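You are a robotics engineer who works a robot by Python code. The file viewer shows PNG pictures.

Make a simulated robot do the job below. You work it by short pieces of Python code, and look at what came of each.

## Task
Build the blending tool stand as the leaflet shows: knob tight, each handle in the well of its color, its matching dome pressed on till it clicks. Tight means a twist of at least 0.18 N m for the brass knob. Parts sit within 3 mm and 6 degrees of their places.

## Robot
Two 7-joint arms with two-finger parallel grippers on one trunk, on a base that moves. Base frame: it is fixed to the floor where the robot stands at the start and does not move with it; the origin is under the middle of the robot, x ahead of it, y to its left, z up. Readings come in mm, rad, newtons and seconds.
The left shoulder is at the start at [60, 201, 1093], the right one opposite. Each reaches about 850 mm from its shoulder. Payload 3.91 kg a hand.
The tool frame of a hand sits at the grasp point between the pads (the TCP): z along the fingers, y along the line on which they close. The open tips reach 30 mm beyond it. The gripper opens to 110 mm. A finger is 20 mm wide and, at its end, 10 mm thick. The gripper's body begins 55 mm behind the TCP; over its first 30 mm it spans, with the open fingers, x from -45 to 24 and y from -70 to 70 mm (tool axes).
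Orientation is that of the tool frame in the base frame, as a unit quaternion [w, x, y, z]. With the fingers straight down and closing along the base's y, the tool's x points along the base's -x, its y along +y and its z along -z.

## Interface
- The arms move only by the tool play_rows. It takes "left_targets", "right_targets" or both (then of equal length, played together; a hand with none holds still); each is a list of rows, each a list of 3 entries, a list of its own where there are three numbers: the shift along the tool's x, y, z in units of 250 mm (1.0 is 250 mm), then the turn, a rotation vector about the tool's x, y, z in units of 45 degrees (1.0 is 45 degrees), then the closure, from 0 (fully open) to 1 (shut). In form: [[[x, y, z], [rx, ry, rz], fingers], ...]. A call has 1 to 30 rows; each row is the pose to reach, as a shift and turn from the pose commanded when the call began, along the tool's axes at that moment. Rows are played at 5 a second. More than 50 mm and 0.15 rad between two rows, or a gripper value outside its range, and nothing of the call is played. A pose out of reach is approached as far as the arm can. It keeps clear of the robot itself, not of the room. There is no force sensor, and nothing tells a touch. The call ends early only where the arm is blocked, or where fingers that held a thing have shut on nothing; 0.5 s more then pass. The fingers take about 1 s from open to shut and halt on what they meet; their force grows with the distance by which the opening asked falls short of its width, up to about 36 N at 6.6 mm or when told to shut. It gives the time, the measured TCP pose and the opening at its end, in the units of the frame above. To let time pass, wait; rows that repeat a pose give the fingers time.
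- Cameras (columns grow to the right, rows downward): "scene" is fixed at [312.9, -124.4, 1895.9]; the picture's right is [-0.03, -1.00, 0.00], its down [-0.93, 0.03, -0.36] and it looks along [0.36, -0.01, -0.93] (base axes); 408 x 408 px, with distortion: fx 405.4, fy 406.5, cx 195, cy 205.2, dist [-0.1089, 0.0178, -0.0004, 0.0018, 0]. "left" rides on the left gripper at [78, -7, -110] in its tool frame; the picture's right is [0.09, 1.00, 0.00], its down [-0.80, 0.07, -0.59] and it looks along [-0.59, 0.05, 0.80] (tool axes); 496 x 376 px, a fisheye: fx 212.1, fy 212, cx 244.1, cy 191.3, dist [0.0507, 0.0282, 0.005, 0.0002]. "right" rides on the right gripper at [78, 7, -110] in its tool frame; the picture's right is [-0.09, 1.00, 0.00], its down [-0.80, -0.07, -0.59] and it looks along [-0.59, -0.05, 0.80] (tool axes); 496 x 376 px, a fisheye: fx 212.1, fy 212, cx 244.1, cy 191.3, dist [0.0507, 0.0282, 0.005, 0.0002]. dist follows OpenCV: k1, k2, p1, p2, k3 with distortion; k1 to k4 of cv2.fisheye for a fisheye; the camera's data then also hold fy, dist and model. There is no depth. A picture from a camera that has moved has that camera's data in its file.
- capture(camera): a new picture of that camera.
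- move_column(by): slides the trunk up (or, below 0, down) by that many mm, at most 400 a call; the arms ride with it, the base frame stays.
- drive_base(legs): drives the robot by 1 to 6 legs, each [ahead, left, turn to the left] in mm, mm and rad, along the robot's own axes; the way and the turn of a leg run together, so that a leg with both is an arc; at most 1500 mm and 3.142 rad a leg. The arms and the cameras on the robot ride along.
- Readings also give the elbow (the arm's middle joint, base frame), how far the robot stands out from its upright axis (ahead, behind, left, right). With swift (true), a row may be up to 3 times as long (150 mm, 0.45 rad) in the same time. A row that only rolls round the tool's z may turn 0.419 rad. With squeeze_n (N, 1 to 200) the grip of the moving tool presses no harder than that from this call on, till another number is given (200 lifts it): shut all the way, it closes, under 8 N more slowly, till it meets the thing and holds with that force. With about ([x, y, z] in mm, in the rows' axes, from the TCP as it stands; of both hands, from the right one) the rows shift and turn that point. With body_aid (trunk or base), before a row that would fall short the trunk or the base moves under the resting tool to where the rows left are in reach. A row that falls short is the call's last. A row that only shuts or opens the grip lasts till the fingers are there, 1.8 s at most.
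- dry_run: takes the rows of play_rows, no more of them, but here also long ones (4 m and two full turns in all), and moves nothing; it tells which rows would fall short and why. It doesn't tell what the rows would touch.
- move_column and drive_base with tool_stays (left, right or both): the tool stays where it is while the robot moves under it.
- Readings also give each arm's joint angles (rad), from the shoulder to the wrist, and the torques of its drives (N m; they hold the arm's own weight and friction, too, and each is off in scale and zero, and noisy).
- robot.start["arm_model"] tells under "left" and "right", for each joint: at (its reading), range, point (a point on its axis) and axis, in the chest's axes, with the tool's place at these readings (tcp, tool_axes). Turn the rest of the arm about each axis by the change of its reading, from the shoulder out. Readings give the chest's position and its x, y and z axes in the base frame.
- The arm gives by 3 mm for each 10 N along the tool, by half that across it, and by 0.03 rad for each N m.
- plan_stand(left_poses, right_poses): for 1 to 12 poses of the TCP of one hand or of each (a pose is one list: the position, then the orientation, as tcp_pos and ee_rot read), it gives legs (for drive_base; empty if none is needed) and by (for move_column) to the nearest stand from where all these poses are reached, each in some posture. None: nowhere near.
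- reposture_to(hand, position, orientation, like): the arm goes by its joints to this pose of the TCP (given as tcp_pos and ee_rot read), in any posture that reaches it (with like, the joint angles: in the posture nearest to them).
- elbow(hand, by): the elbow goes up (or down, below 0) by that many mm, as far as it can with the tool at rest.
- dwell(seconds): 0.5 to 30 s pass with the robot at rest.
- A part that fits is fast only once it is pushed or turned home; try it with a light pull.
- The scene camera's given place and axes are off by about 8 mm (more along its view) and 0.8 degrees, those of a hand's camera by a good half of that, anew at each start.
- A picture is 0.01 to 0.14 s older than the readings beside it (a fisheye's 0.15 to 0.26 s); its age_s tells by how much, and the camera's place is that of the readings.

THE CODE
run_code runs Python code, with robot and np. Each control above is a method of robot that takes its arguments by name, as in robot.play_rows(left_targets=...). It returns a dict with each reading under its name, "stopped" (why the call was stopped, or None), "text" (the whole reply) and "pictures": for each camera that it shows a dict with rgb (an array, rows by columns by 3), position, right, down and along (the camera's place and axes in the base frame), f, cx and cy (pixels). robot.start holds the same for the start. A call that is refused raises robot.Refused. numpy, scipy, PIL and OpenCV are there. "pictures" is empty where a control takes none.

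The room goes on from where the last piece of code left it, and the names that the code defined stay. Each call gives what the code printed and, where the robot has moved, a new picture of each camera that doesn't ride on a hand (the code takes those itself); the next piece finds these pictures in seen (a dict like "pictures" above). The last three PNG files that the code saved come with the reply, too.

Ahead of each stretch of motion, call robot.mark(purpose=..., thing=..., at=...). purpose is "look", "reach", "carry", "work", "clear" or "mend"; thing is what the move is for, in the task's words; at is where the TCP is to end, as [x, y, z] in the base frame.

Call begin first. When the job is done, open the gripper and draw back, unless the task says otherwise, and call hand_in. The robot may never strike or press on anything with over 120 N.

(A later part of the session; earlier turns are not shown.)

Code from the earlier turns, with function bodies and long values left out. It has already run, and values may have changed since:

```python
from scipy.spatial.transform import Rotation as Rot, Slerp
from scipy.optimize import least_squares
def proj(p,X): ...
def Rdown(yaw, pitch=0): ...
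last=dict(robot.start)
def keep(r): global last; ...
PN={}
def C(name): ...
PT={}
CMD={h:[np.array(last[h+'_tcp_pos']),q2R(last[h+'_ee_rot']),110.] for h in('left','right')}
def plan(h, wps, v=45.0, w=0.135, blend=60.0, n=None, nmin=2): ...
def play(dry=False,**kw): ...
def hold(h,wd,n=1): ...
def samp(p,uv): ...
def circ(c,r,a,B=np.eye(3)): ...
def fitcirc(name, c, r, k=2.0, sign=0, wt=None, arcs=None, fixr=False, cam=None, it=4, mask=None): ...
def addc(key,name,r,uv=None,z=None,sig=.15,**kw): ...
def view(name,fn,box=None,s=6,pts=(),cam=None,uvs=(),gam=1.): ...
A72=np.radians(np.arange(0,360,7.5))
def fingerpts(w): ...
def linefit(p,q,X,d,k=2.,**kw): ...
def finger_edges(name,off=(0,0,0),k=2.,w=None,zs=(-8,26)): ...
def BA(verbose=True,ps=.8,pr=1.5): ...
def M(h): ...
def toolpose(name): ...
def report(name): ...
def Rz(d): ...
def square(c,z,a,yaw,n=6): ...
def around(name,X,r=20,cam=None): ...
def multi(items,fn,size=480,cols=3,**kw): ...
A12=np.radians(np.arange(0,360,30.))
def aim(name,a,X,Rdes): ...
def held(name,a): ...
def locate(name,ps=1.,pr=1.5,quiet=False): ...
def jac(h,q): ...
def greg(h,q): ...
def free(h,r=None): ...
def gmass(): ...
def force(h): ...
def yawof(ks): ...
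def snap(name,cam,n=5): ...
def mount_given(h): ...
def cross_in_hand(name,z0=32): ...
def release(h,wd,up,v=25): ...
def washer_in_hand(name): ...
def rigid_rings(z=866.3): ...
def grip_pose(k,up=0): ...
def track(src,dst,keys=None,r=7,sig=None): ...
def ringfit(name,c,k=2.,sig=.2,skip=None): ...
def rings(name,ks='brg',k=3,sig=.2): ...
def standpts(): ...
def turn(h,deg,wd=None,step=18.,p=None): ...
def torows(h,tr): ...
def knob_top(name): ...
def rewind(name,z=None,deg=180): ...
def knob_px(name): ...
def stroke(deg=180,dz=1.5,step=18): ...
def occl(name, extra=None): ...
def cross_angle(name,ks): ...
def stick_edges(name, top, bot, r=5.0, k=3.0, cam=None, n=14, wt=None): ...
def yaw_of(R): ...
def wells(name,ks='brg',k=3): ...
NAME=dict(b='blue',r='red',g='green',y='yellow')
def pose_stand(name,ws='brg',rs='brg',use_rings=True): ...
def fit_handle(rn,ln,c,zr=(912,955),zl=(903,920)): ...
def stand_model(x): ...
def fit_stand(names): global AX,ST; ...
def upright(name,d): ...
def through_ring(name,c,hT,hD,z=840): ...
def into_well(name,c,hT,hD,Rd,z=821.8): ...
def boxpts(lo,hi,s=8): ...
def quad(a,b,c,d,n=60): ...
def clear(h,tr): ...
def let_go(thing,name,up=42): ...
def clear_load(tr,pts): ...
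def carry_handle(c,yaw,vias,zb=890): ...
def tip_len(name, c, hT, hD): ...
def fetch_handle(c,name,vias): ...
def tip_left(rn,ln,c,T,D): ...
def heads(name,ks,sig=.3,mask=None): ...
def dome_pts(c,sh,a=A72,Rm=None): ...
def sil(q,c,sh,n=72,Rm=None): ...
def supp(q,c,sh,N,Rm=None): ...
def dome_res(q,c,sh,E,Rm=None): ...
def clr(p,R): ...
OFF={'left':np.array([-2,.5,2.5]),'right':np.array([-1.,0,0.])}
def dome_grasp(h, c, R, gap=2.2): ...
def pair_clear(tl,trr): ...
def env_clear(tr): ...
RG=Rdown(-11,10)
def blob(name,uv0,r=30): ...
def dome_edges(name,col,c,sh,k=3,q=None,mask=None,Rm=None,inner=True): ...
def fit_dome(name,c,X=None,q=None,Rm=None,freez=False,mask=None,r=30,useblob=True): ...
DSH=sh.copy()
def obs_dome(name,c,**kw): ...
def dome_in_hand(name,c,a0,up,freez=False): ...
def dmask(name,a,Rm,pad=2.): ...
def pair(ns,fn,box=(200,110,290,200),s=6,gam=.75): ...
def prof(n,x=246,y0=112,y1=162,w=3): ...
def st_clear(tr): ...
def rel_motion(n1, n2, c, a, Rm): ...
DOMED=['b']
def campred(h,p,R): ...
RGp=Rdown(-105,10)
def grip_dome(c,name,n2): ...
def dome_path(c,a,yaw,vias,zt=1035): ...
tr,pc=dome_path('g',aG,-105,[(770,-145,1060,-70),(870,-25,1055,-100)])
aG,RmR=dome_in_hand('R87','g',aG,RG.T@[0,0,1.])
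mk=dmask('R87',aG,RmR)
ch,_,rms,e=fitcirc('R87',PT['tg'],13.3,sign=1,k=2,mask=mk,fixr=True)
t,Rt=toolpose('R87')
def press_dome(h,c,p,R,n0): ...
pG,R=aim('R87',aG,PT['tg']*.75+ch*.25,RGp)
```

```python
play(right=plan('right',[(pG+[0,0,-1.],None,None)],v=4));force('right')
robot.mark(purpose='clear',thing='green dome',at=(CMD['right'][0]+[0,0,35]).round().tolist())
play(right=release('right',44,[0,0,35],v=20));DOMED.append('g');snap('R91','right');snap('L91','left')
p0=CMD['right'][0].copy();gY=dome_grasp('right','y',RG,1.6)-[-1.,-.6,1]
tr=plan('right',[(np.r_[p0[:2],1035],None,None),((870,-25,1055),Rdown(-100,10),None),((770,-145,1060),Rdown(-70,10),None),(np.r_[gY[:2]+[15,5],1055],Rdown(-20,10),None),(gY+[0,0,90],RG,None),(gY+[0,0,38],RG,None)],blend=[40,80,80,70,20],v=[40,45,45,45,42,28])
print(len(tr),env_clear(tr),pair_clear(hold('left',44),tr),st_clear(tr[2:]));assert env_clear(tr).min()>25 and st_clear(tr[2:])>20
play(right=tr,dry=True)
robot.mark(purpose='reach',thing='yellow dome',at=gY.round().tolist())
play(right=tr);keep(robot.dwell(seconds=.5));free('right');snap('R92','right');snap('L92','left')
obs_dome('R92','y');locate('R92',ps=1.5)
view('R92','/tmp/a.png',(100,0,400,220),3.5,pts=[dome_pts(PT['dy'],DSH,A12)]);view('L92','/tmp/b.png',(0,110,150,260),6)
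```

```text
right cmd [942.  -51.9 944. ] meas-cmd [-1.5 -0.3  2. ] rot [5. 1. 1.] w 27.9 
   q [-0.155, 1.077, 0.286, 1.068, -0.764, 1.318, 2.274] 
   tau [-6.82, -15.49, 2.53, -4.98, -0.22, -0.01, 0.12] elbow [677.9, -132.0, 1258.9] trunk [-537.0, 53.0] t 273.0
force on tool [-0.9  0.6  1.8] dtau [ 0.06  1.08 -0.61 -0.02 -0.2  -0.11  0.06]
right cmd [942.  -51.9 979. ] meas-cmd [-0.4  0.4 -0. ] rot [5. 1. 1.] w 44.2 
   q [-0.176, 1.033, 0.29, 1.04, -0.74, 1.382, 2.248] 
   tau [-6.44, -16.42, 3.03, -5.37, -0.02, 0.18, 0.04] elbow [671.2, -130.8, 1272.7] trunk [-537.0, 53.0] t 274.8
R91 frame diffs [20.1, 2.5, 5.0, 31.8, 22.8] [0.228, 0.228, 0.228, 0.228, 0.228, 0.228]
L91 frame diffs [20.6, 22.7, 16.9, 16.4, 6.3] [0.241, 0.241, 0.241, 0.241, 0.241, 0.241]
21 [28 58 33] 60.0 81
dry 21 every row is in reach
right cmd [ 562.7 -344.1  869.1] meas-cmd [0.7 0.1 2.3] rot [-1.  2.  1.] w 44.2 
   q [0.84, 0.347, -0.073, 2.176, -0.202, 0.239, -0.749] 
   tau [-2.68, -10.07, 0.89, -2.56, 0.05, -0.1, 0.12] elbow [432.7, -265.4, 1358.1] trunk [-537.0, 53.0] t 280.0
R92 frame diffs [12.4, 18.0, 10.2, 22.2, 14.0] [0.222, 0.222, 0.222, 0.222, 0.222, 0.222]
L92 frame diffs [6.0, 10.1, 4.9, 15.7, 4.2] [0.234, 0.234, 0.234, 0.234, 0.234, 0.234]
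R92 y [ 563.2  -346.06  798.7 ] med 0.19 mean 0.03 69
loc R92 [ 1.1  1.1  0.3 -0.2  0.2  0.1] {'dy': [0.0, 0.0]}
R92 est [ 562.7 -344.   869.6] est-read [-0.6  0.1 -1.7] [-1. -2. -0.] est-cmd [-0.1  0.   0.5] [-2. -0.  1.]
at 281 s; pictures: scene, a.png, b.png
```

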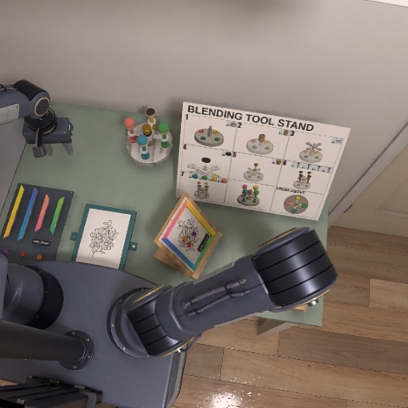

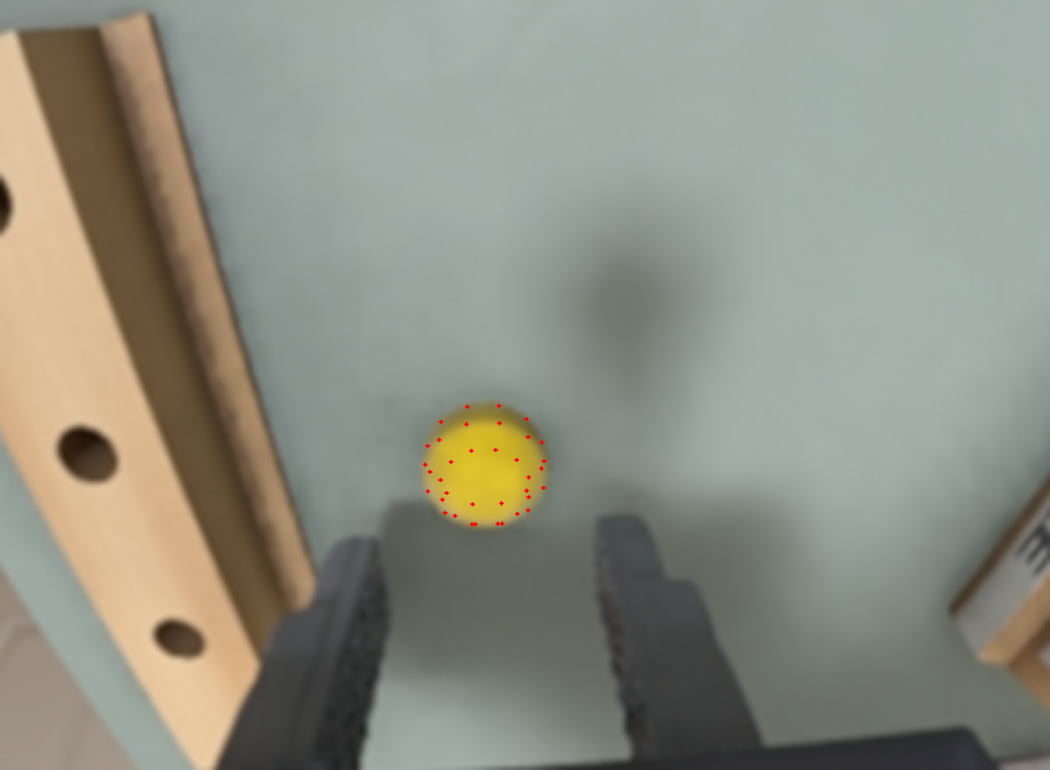

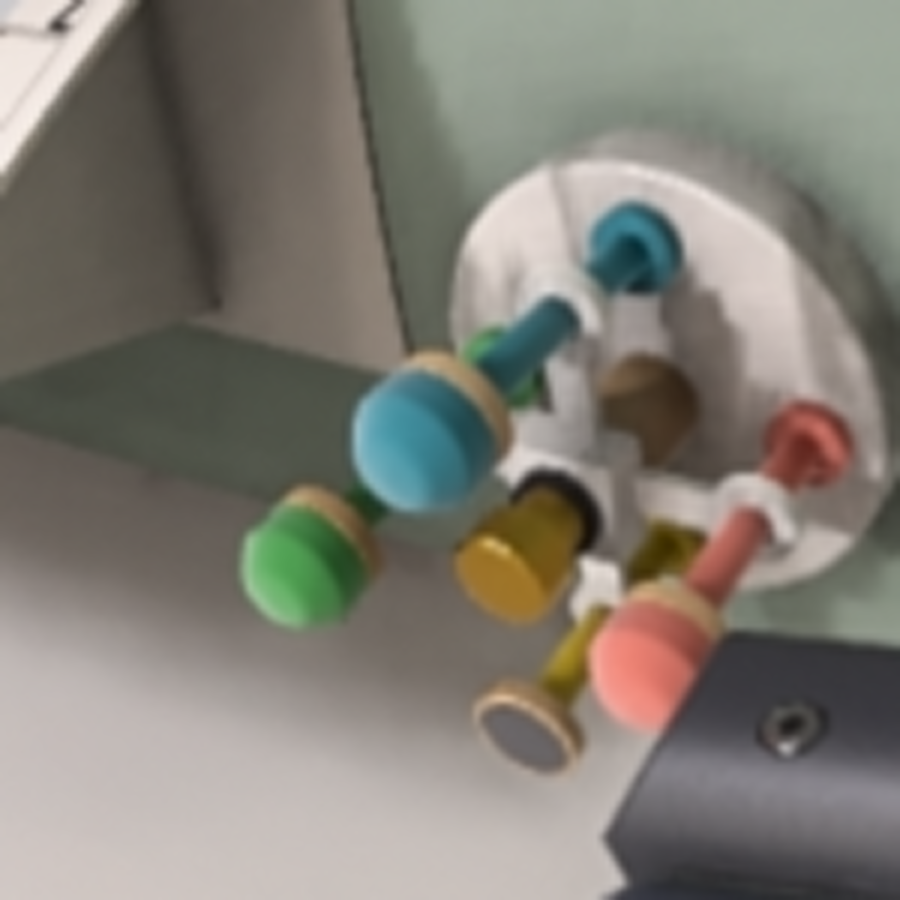

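```python
aY,RmR=grip_dome('y','R92','R93')
assert 26<last['right_gripper_width']<31 and abs(aY[0]-2.5)<3
aY=aY+np.array([.3,0,-.6]);OFF['right']=np.array([-1.4,.2,.8])
tr,pc=dome_path('y',aY,-11,[(770,-145,1060,-5),(880,-25,1055,-11)]);print(len(tr),env_clear(tr),pair_clear(hold('left',44),tr),st_clear(tr[:-3]));play(right=tr,dry=True)
assert env_clear(tr).min()>22 and st_clear(tr[:-3])>20
robot.mark(purpose='carry',thing='yellow dome',at=pc.round().tolist())
play(right=tr);keep(robot.dwell(seconds=.5));free('right');snap('R94','right');snap('L94','left')
aY,RmR=dome_in_hand('R94','y',aY,RG.T@[0,0,1.]);t,Rt=toolpose('R94')
view('R94','/tmp/a.png',(110,0,370,210),4.5,gam=.8,pts=[circ(PT['t'+c],13.3,A12) for c in 'y']+[circ(PT['w'+c],12.5,A12) for c in 'gr']+[dome_pts(aY,DSH,A12,Rm=RmR)@Rt.T+t])
view('L94','/tmp/b.png',(0,150,130,260),7,pts=[circ(PT['t'+c],13.3,A12) for c in 'y']+[dome_pts(aY,DSH,A12,Rm=RmR)@Rt.T+t])
```

```text
target [ 561.8 -344.7  831.6]
right cmd [ 561.8 -344.7  831.6] meas-cmd [0.4 0.2 2. ] rot [-1.  2.  3.] w 28.3 
   q [0.871, 0.469, -0.075, 2.162, -0.213, 0.126, -0.763] 
   tau [-2.81, -11.16, 0.82, -1.73, 0.19, -0.08, 0.11] elbow [447.5, -292.8, 1333.3] trunk [-537.0, 53.0] t 282.7
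force on tool [ 0.3  0.2 -0.2] dtau [-0.41 -0.01 -0.35 -0.1   0.08  0.04  0.04]
R93 frame diffs [10.6, 5.1, 11.6, 8.7, 20.5] [0.222, 0.222, 0.222, 0.222, 0.222, 0.222]
a0 [ 2.64 -0.   33.46]
R93 y [ 1.45  0.   33.67] med 0.09 mean -0.18 46
23 [32 49 31] 79.0 37
dry 23 every row is in reach
right cmd [998.3 -14.  957.4] meas-cmd [-1.4  0.9  0. ] rot [-5. -2. -4.] w 28.3 
   q [-0.159, 1.112, 0.363, 0.988, -0.805, 1.141, 0.661] 
   tau [-6.84, -16.87, 3.5, -5.32, 0.07, -0.06, 0.03] elbow [684.9, -128.7, 1249.7] trunk [-537.0, 53.0] t 287.6
R94 frame diffs [4.2, 16.6, 12.7, 6.1, 5.2] [0.233, 0.233, 0.233, 0.233, 0.233, 0.233]
L94 frame diffs [12.6, 10.8, 16.4, 18.4, 2.1] [0.246, 0.246, 0.246, 0.246, 0.246, 0.246]
R94 y [ 1.99  0.1  33.03] med 0.44 mean -0.47 44
at 288 s; pictures: scene, a.png, b.png
```

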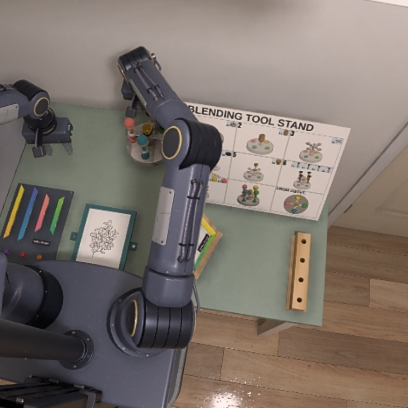

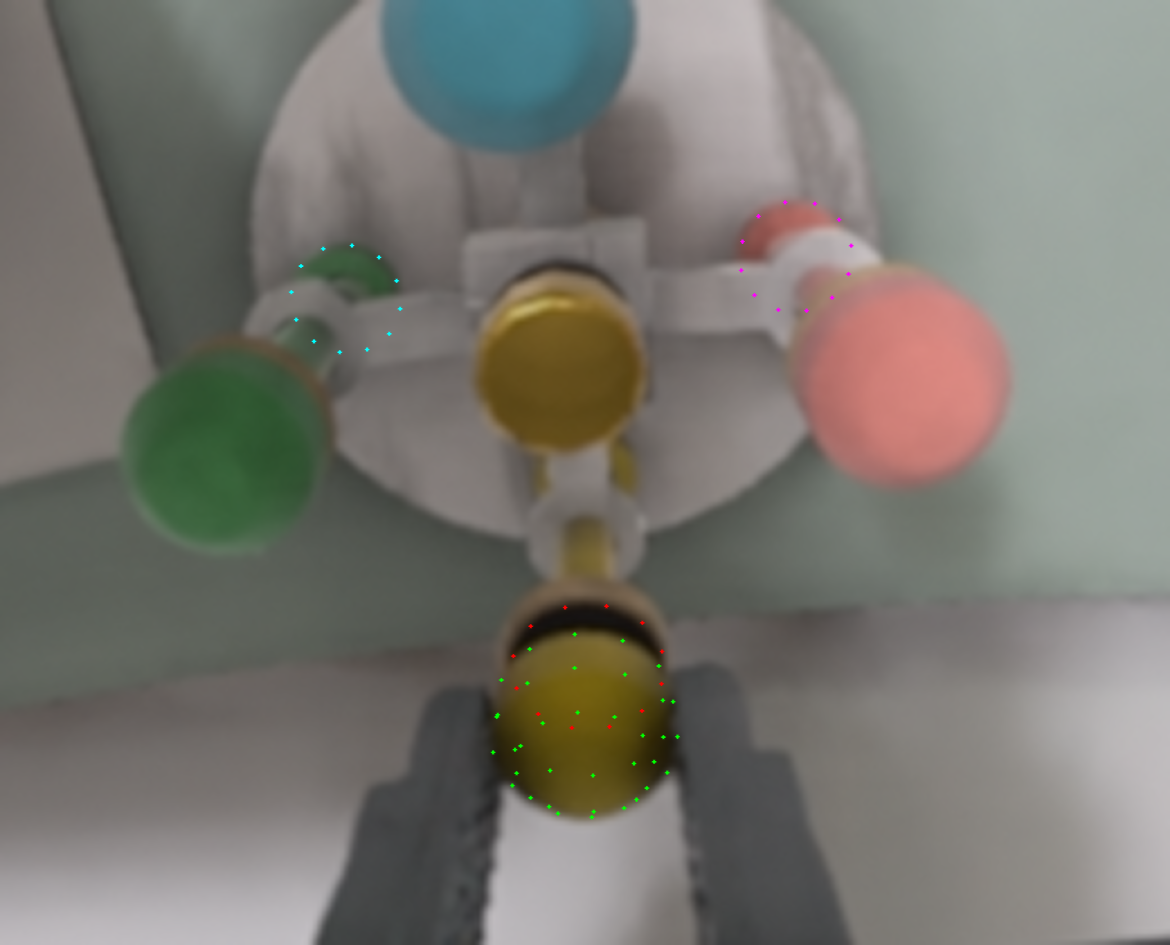

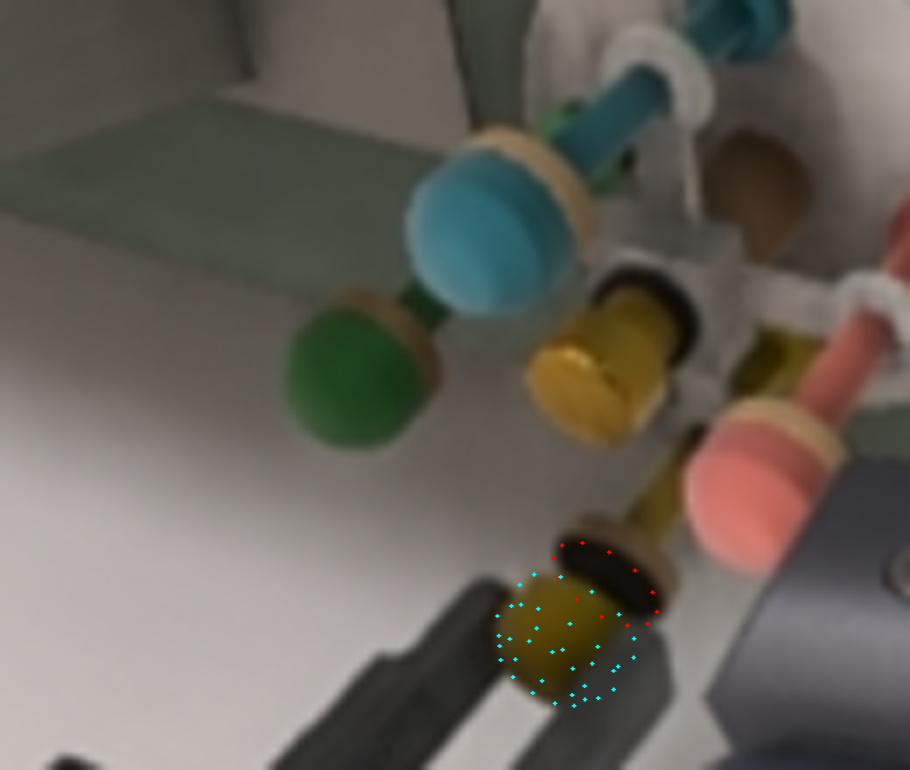

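```python
mk=dmask('R94',aY,RmR)
wells('R94','gr');addc('ty','R94',13.3,sign=1,k=2.5,sig=.3,mask=mk,fixr=True);locate('R94',ps=1.5)
ch,_,rms,e=fitcirc('R94',PT['ty'],13.3,sign=1,k=2,mask=mk,fixr=True);print(ch,rms,len(e))
print('dome bottom',held('R94',aY).round(2),'head',PT['ty'].round(2))
pY,R=aim('R94',aY,PT['ty']*.7+ch*.3,RG);d=pY-CMD['right'][0];print(pY,d,Rot.from_matrix(R@RG.T).as_rotvec()*1e3)
assert np.linalg.norm(d[:2])<2 and -14.5<d[2]<-10
press_dome('right','y',pY,R,95)
rel_motion('R96','R97','y',aY,RmR)
```

```text
wg R94 [942.2 -53.3 829.6] r 12.55 rms 0.16 21
wr R94 [962.   44.5 829.6] r 12.55 rms 0.13 23
ty R94 [999.9 -14.7 913.3] r 13.3 rms 0.26 31
loc R94 [ 0.4  0.7 -1.5  0.5 -0.1  0.4] {'wr': [-0.2, -0.1], 'wg': [0.2, -0.3], 'ty': [-0.0, 0.6]}
R94 est [996.2 -13.9 959.1] est-read [-0.7 -0.9  1.6] [-1. -2. -2.] est-cmd [-2.1  0.1  1.7] [-4. -4. -3.]
[1000.179  -14.352  913.3  ] 0.30396812983282173 31
dome bottom [1000.05  -14.64  926.23] head [1000.86  -14.56  913.3 ]
[999.061 -14.007 944.455] [  0.746  -0.016 -12.914] [4.417 4.193 3.319]
right cmd [999.1 -14.  943.5] meas-cmd [-1.1  1.8  2.9] rot [1. 3. 2.] w 28.3 
   q [-0.15, 1.138, 0.365, 0.972, -0.798, 1.134, 0.642] 
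   tau [-6.46, -15.55, 3.0, -4.66, -0.09, -0.27, 0.03] elbow [686.6, -127.8, 1245.4] trunk [-537.0, 53.0] t 289.3
force on tool [-1.5 -0.   3.5] dtau [ 0.55  1.92 -0.49  0.42 -0.11 -0.14 -0.04]
R95 frame diffs [1.5, 3.2, 8.1, 12.6, 3.8] [0.22, 0.22, 0.22, 0.22, 0.22, 0.22]
L95 frame diffs [12.7, 1.9, 10.1, 4.4, 10.7] [0.232, 0.232, 0.232, 0.232, 0.232, 0.232]
right cmd [999.1 -14.  935.5] meas-cmd [-0.1  0.3 10.8] rot [ 0. -3. -2.] w 28.3 
   q [-0.15, 1.141, 0.361, 0.97, -0.799, 1.124, 0.642] 
   tau [-3.28, -9.24, 0.41, -1.04, 0.09, 0.0, 0.11] elbow [689.4, -127.8, 1241.8] trunk [-537.0, 53.0] t 290.6
force on tool [-1.6  0.7 16.6] dtau [ 3.74  8.26 -3.07  4.05  0.07  0.14  0.04]
R96 frame diffs [11.7, 1.5, 9.6, 13.3, 5.8] [0.216, 0.216, 0.216, 0.216, 0.216, 0.216]
L96 frame diffs [16.5, 12.9, 10.0, 9.5, 4.5] [0.229, 0.229, 0.229, 0.229, 0.229, 0.229]
right cmd [999.1 -14.  949.5] meas-cmd [-1.3  1.5  0.8] rot [-2.  1.  4.] w 28.3 
   q [-0.154, 1.131, 0.361, 0.97, -0.792, 1.14, 0.639] 
   tau [-7.35, -16.94, 3.18, -5.37, -0.02, -0.04, 0.06] elbow [688.9, -130.2, 1243.8] trunk [-537.0, 53.0] t 292.0
force on tool [-0.1  0.2  0.1] dtau [-0.35  0.51 -0.28 -0.25 -0.04  0.09 -0.01]
R97 frame diffs [5.3, 7.6, 5.6, 6.7, 8.6] [0.229, 0.229, 0.229, 0.229, 0.229, 0.229]
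L97 frame diffs [3.8, 27.8, 23.8, 3.9, 3.6] [0.241, 0.241, 0.241, 0.241, 0.241, 0.241]
R95 [118.85 139.15 140.8 ]
R96 [119.]
R97 [118.1]
R96 R97 shift [-0.55 -0.27  3.65] turn [2.6 4.1 0.6] n 232 med 0.12 | a loose head would shift px [[ 0.47 -1.83]]
at 292 s; pictures: scene, b.png, a.png
```

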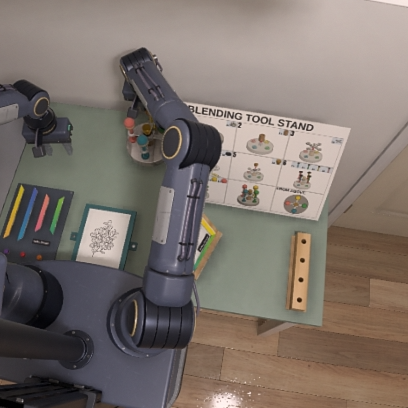

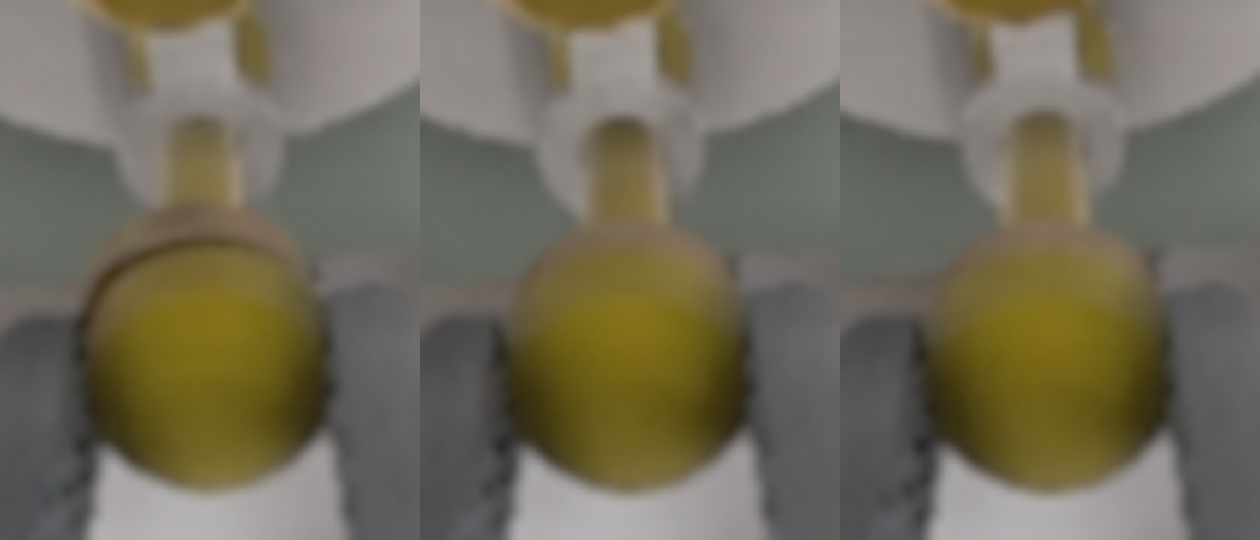

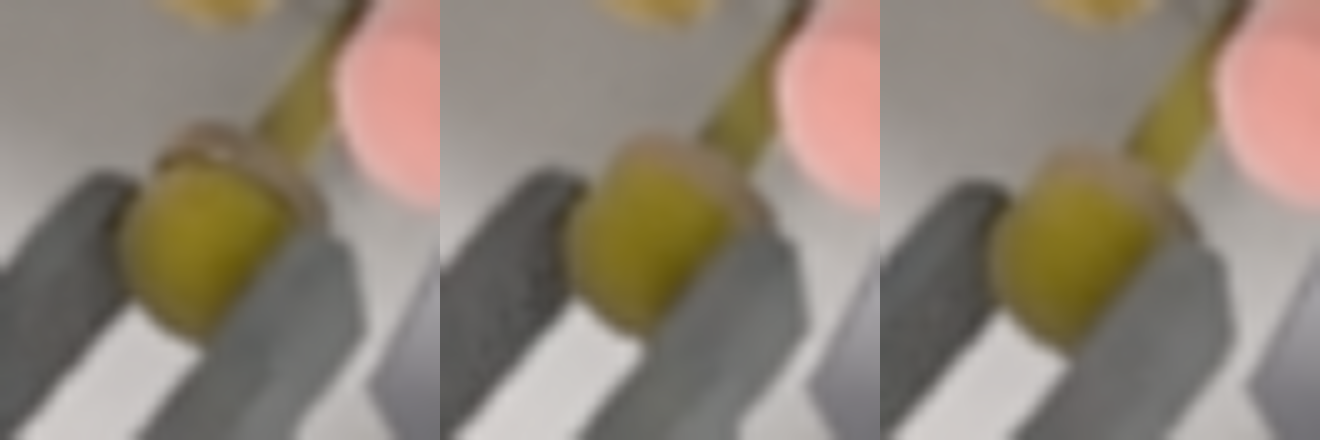

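```python
play(right=plan('right',[(pY+[0,0,-1.2],None,None)],v=4));force('right')
robot.mark(purpose='clear',thing='yellow dome',at=[850,0,1070])
play(right=release('right',44,[0,0,45],v=22));DOMED.append('y');snap('R98','right');snap('L98','left')
view('R98','/tmp/a.png',(110,0,370,210),4.5,gam=.8)
view('L98','/tmp/b.png',(0,110,150,260),6,gam=.8)
```

```text
right cmd [999.1 -14.  943.3] meas-cmd [-0.1  1.6  2.3] rot [-2.  1.  4.] w 28.3 
   q [-0.154, 1.136, 0.358, 0.976, -0.794, 1.129, 0.642] 
   tau [-6.96, -15.93, 3.0, -4.88, 0.02, -0.1, 0.08] elbow [690.4, -128.6, 1240.9] trunk [-537.0, 53.0] t 292.8
force on tool [-0.5 -0.   2.2] dtau [ 0.04  1.52 -0.47  0.22 -0.    0.03  0.01]
right cmd [999.1 -14.  988.3] meas-cmd [-0.2 -1.  -0.6] rot [-2.  1.  4.] w 44.0 
   q [-0.178, 1.084, 0.368, 0.937, -0.763, 1.213, 0.613] 
   tau [-6.79, -17.36, 3.33, -5.18, 0.0, -0.17, 0.06] elbow [681.7, -126.0, 1260.6] trunk [-537.0, 53.0] t 295.6
R98 frame diffs [14.7, 22.3, 26.4, 7.2, 15.4] [0.219, 0.219, 0.219, 0.219, 0.219, 0.219]
L98 frame diffs [8.6, 4.0, 4.2, 14.1, 25.6] [0.231, 0.231, 0.231, 0.231, 0.231, 0.231]
at 296 s; pictures: scene, a.png, b.png
```

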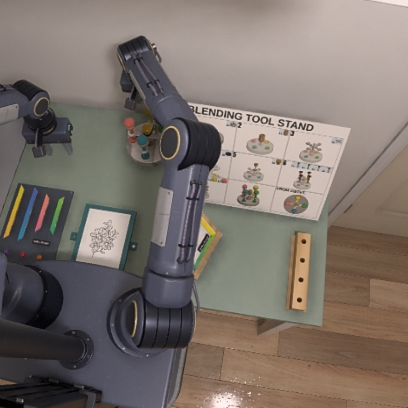

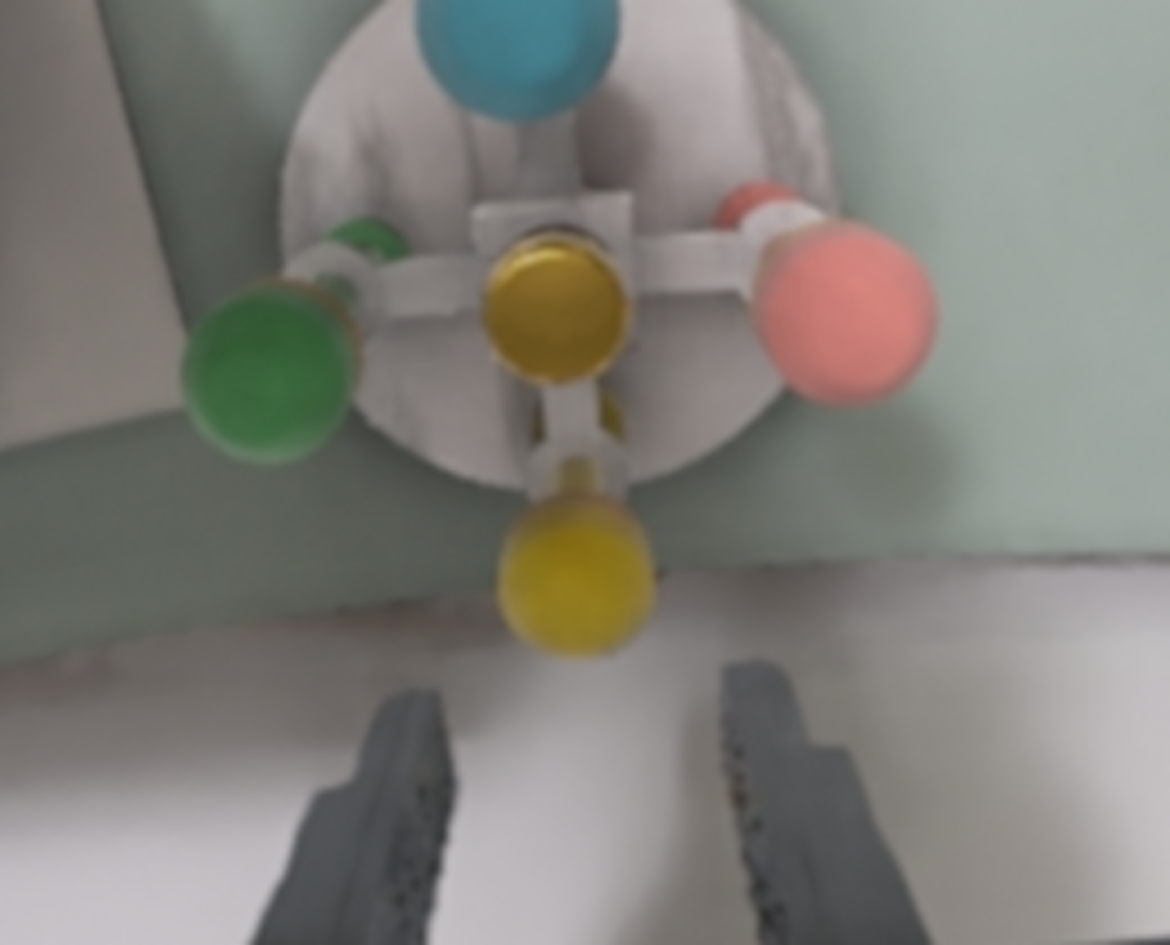

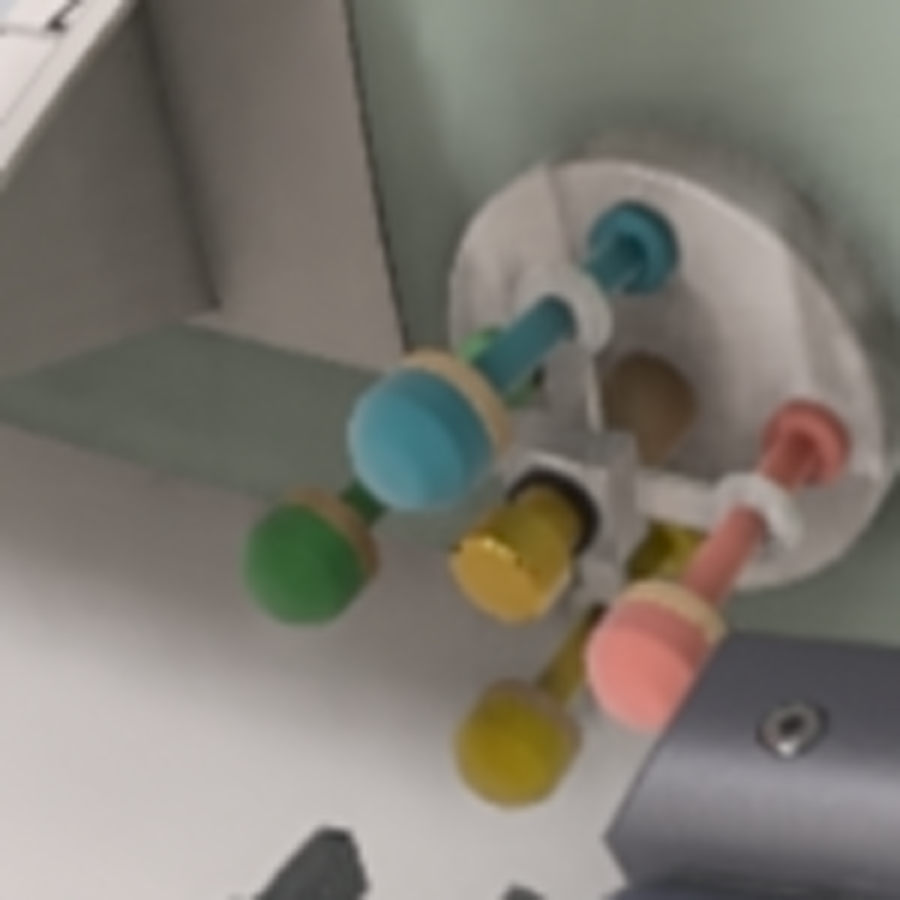

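```python
p0=CMD['right'][0].copy();pe=np.array([850,0,1070.])
tr=plan('right',[(np.r_[p0[:2]-[10,0],1050],None,None),(pe,None,None)],blend=55,v=40);print(env_clear(tr),pair_clear(hold('left',44),tr),st_clear(tr))
assert env_clear(tr).min()>22 and pair_clear(hold('left',44),tr)>25
play(right=tr);keep(robot.dwell(seconds=.5));snap('R99','right');snap('L99','left');snap('S7','scene')
wells('R98','gr');locate('R98',ps=1.5);wells('L99','br');locate('L99',ps=1.5);wells('R99','bgr');locate('R99',ps=1.5)
res={}
for c in 'bgyr':
    X=np.r_[PT['w'+c][:2],913.3];ns=['R98','L99','R99'];Q=[C(n) for n in ns];mks=[(lambda U,m=occl(n):m(U,False)) if n[0]=='R' else (lambda U:U[:,0]+.6*U[:,1]<244) for n in ns]
    for it in range(5):
        E=[dome_edges(n,c,X,DSH,k=3 if it<2 else 1.8,mask=m) for n,m in zip(ns,mks)]
        s=least_squares(lambda x:np.concatenate([dome_res(q,x[:3],DSH,e)+x[3] for q,e in zip(Q,E) if len(e[0])]),np.r_[X,0],loss='soft_l1',f_scale=.3);X=s.x[:3]
    res[c]=X;print(c,'dome bottom - well axis',(X[:2]-PT['w'+c][:2]).round(1),'z',X[2].round(1),'med',np.median(np.abs(s.fun)).round(2),[len(e[0]) for e in E])
view('R99','/tmp/a.png',(170,90,320,220),7,pts=[dome_pts(res[c],DSH,A12) for c in 'bgyr'])
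view('L99','/tmp/b.png',(0,110,150,260),6,gam=.8)
view('S7','/tmp/c.png',None,2.6)
```

```text
[ 32 154  32] 59.0 35
right cmd [ 850.    0. 1070.] meas-cmd [-0.1  1.5  1.7] rot [-2.  1.  4.] w 44.0 
   q [-0.178, 0.607, 0.433, 1.557, -0.693, 1.157, 0.838] 
   tau [-5.12, -11.34, 3.59, -5.86, 0.05, -0.06, 0.05] elbow [567.5, -163.0, 1363.2] trunk [-537.0, 53.0] t 297.3
R99 frame diffs [2.9, 3.2, 14.6, 2.7, 11.0] [0.239, 0.239, 0.239, 0.239, 0.239, 0.239]
L99 frame diffs [8.3, 29.1, 16.8, 28.8, 1.6] [0.218, 0.218, 0.218, 0.218, 0.218, 0.218]
S7 frame diffs [1.5, 1.5, 1.5, 1.5, 1.5] [0.023, 0.023, 0.023, 0.023, 0.023, 0.023]
wr R98 [961.1  44.5 829.6] r 12.55 rms 0.07 23
loc R98 [ 0.7  0.3  0.1 -0.1  0.1  0.1] {'wr': [0.0, 0.0]}
R98 est [999.2 -13.4 988.2] est-read [0.3 1.6 0.5] [ 2. -0.  1.] est-cmd [ 0.1  0.6 -0.1] [-0.  1.  5.]
wb L99 [902.    8.1 829.6] r 12.55 rms 0.53 63
wr L99 [960.3  48.2 829.6] r 12.55 rms 0.66 61
loc L99 [-1.5  0.6 -0.5 -0.4 -0.6  0.2] {'wr': [-0.4, 0.2], 'wb': [0.2, -0.1]}
L99 est [849.2 219.6 986.5] est-read [-1.1 -2.6  0.1] [ 0. -2.  2.] est-cmd [-0.8 -0.4  1.5] [-4.  4. -6.]
wb R99 [902.6   6.3 829.6] r 12.55 rms 0.3 42
wg R99 [941.4 -52.8 829.6] r 12.55 rms 0.28 49
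wr R99 [961.1  45.4 829.6] r 12.55 rms 0.21 52
loc R99 [-0.   0.2  0.  -0.1 -0.   0.2] {'wr': [-0.0, 0.2], 'wg': [0.1, -0.0], 'wb': [-0.0, -0.1]}
R99 est [ 850.1    0.5 1071.2] est-read [-0.1 -1.  -0.5] [ 2. -1. -1.] est-cmd [0.1 0.5 1.2] [-0.  1.  3.]
b dome bottom - well axis [ 0.1 -0.7] z 914.2 med 0.29 [36, 72, 70]
g dome bottom - well axis [-0.8  2.3] z 915.2 med 0.33 [59, 70, 55]
y dome bottom - well axis [-2.   0.2] z 914.4 med 0.41 [63, 67, 67]
r dome bottom - well axis [-1.4 -1.2] z 914.3 med 0.27 [62, 41, 0]
at 298 s; pictures: scene, a.png, b.png, c.png
```

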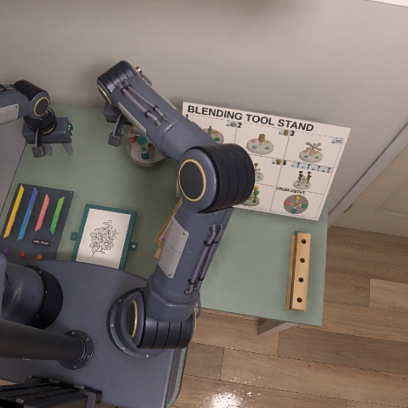

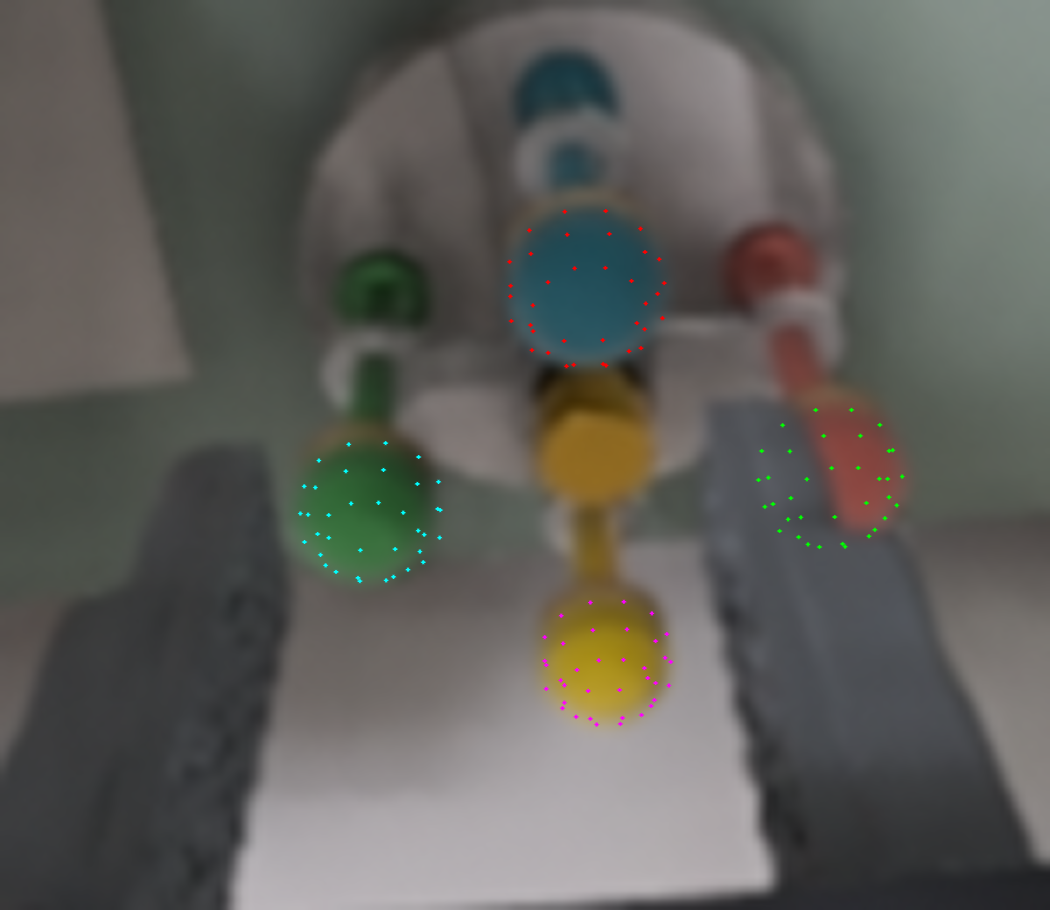

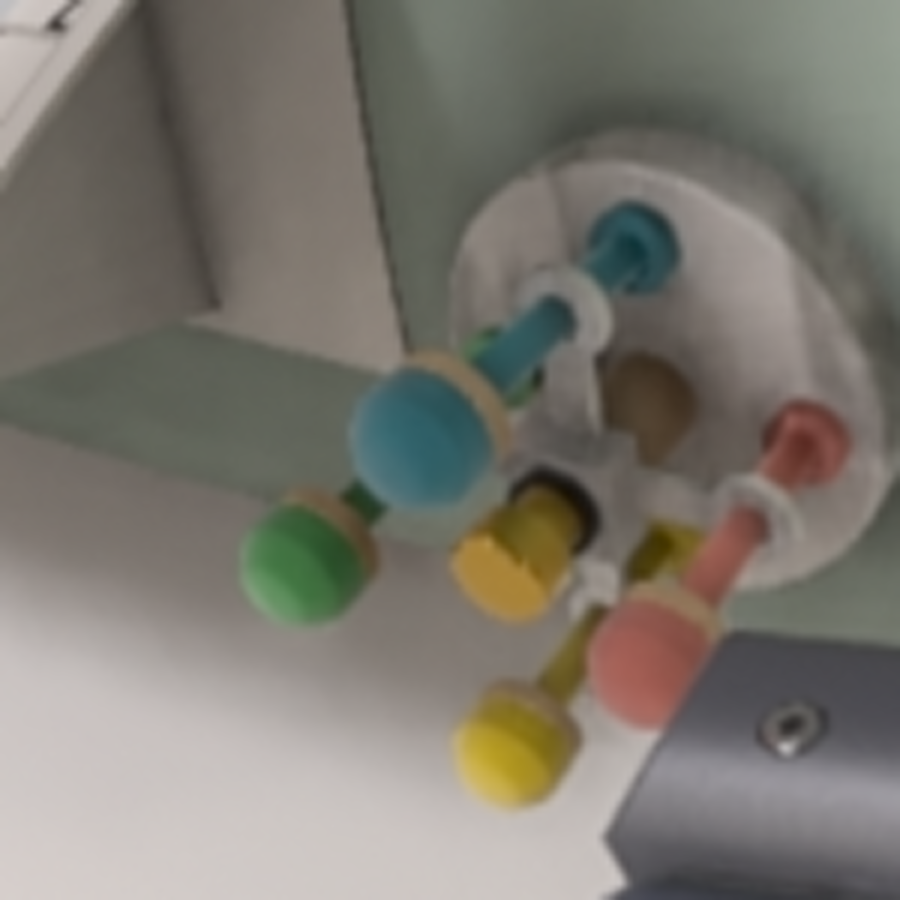

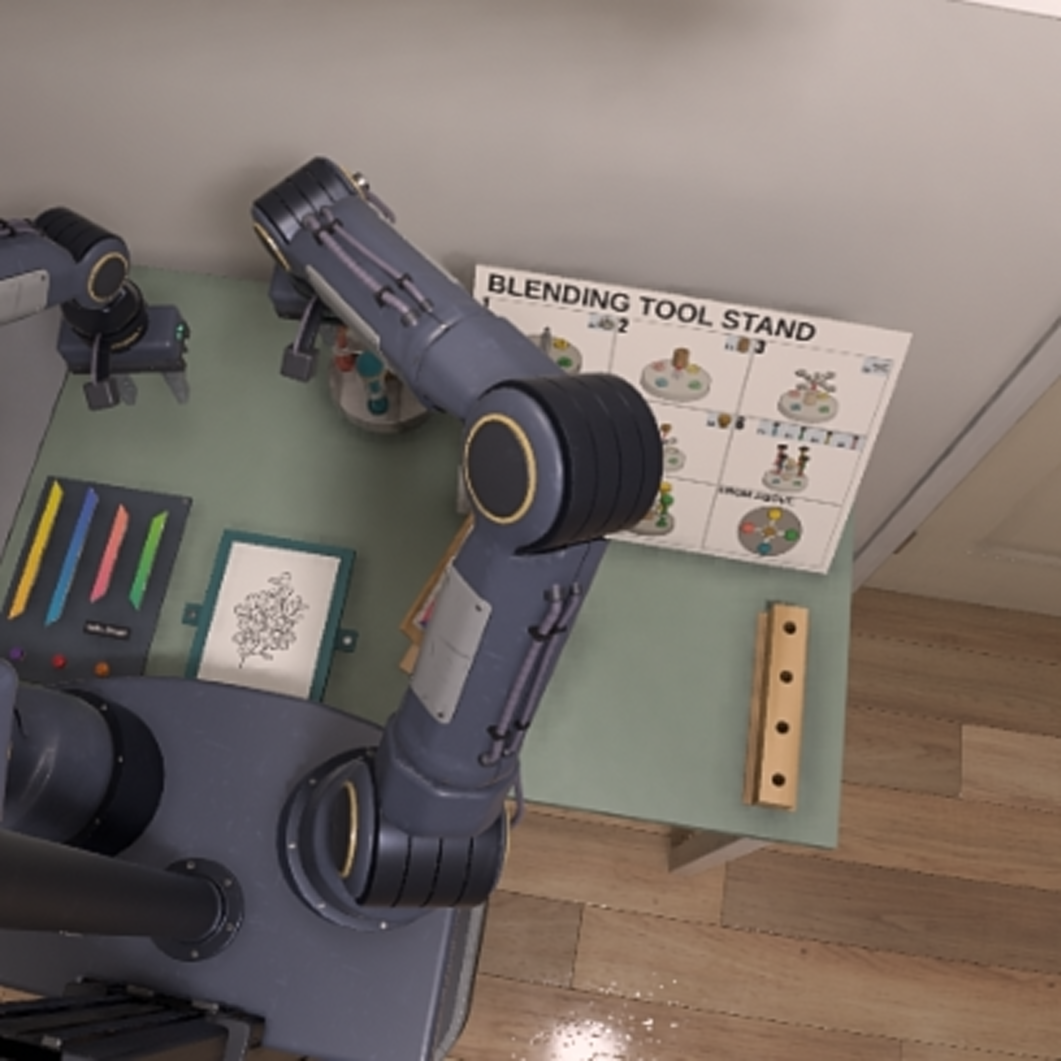

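```python
heads('L85','gy');locate('L85',ps=1.5);PN['L99']=PN['L85']
rings('R98','yrg');locate('R98',ps=1.5);PN['R91']=PN.get('R91',np.zeros(6));rings('R91','byg');wells('R91','by');locate('R91',ps=1.5)
for c in 'bgyr':
    out=[]
    for n in ['R91','R98','R99','L99']:
        if (n,c) in (('R91','y'),('R99','r')): continue
        q=C(n);X=np.r_[PT['w'+c][:2],913.3];m0=(lambda U,m=occl(n):m(U,False)) if n[0]=='R' else (lambda U:U[:,0]+.6*U[:,1]<244)
        for it in range(5):
            U,N=sil(q,X,DSH);far=(proj(q,circ(X-[0,0,6],15,A72))@N.T).max(0)<(U*N).sum(1)+.1   # leave out the side where the wooden head shows
            E=dome_edges(n,c,X,DSH,k=2.5 if it<2 else 1.5,mask=lambda U:m0(U)&far)
            s=least_squares(lambda x:np.r_[dome_res(q,np.r_[x[:2],913.3],DSH,E)+x[2],(x[2]-.3)*5],np.r_[X[:2],0],loss='soft_l1',f_scale=.3);X[:2]=s.x[:2]
        out.append((n,(X[:2]-PT['w'+c][:2]).round(1).tolist(),len(E[0])))
    print(c,out)
pair(['L85','L99'],'/tmp/a.png',box=(30,175,110,250),s=8,gam=.8)
print(last['left_gripper_width'],last['right_gripper_width'])
```

```text
tg L85 [940.7 -51.1 913.3] r 12.34 rms 0.2 70
ty L85 [999.6 -12.8 913.3] r 12.57 rms 0.13 72
loc L85 [-0.6  0.6 -0.7 -0.1 -0.3 -0.2] {'tg': [-0.1, 0.1], 'ty': [0.0, -0.0]}
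L85 est [849.3 219.5 987.4] est-read [ 1.8 -1.2  1.7] [-0. -1.  2.] est-cmd [-0.7 -0.5  2.4] [-2.  5. -6.]
ry R98 [1000.41  -14.09  864.63] bias -0.47 med 0.06 31 / 77
rr R98 [961.55  44.32 864.63] bias -0.5 med 0.11 37 / 74
rg R98 [941.6  -52.64 864.63] bias -0.59 med 0.13 40 / 76
loc R98 [ 0.9  1.  -0.9 -0.1 -1.1  1.7] {'wr': [-0.3, 0.0], 'rr': [0.5, 0.4], 'rg': [-0.0, -0.3], 'ry': [-0.2, -0.0]}
R98 est [998.9 -13.4 989.4] est-read [0.  1.6 1.7] [ 2. -0. -1.] est-cmd [-0.2  0.6  1.1] [-0.  1.  3.]
rb R91 [904.14   7.02 864.63] bias -0.97 med 0.08 42 / 76
ry R91 [1002.08  -14.72  864.63] bias -0.8 med 0.23 26 / 73
rg R91 [943.39 -50.89 864.63] bias -0.87 med 0.23 24 / 77
wb R91 [902.6   6.7 829.6] r 12.55 rms 0.12 21
wy R91 [1002.1  -13.5  829.6] r 12.55 rms 0.13 25
loc R91 [-1.4  0.2  0.8 -0.3  0.2  0.3] {'wy': [0.1, 0.1], 'wb': [1.2, -0.4], 'rb': [0.0, 0.1], 'rg': [-0.2, 1.6], 'ry': [-0.2, -0.6]}
R91 est [942. -51. 978.] est-read [ 0.4  0.5 -1. ] [-2. -0.  0.] est-cmd [-0.   0.9 -1. ] [4. 1. 1.]
b [('R91', [0.4, -0.3], 31), ('R98', [0.0, -0.5], 37), ('R99', [0.2, -0.7], 33), ('L99', [-0.1, -1.5], 33)]
g [('R91', [-0.1, -0.2], 35), ('R98', [-0.1, 1.8], 27), ('R99', [-1.4, 0.4], 24), ('L99', [0.7, 0.7], 33)]
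y [('R98', [-1.3, -0.3], 34), ('R99', [-2.7, 0.7], 33), ('L99', [-0.2, 0.5], 32)]
r [('R91', [-1.1, -0.2], 24), ('R98', [-0.7, -0.5], 35), ('L99', [-0.0, -0.5], 19)]
43.9 44.0
at 298 s; pictures: a.png
```

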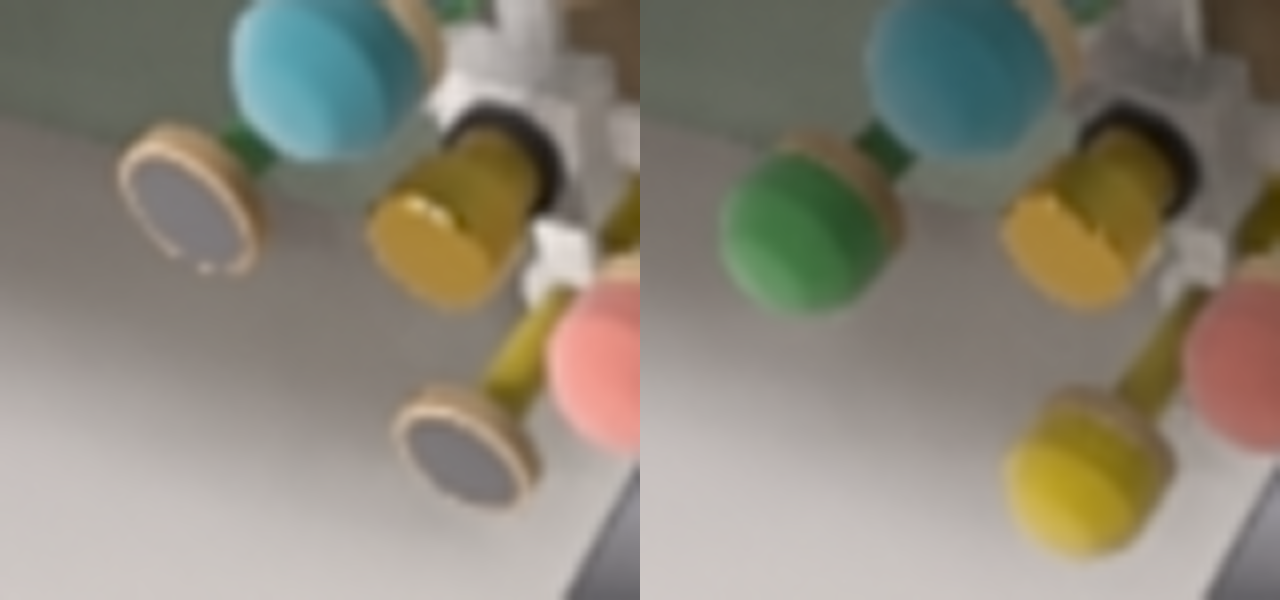

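Request:
hand_in()

```text
Handed in.
```

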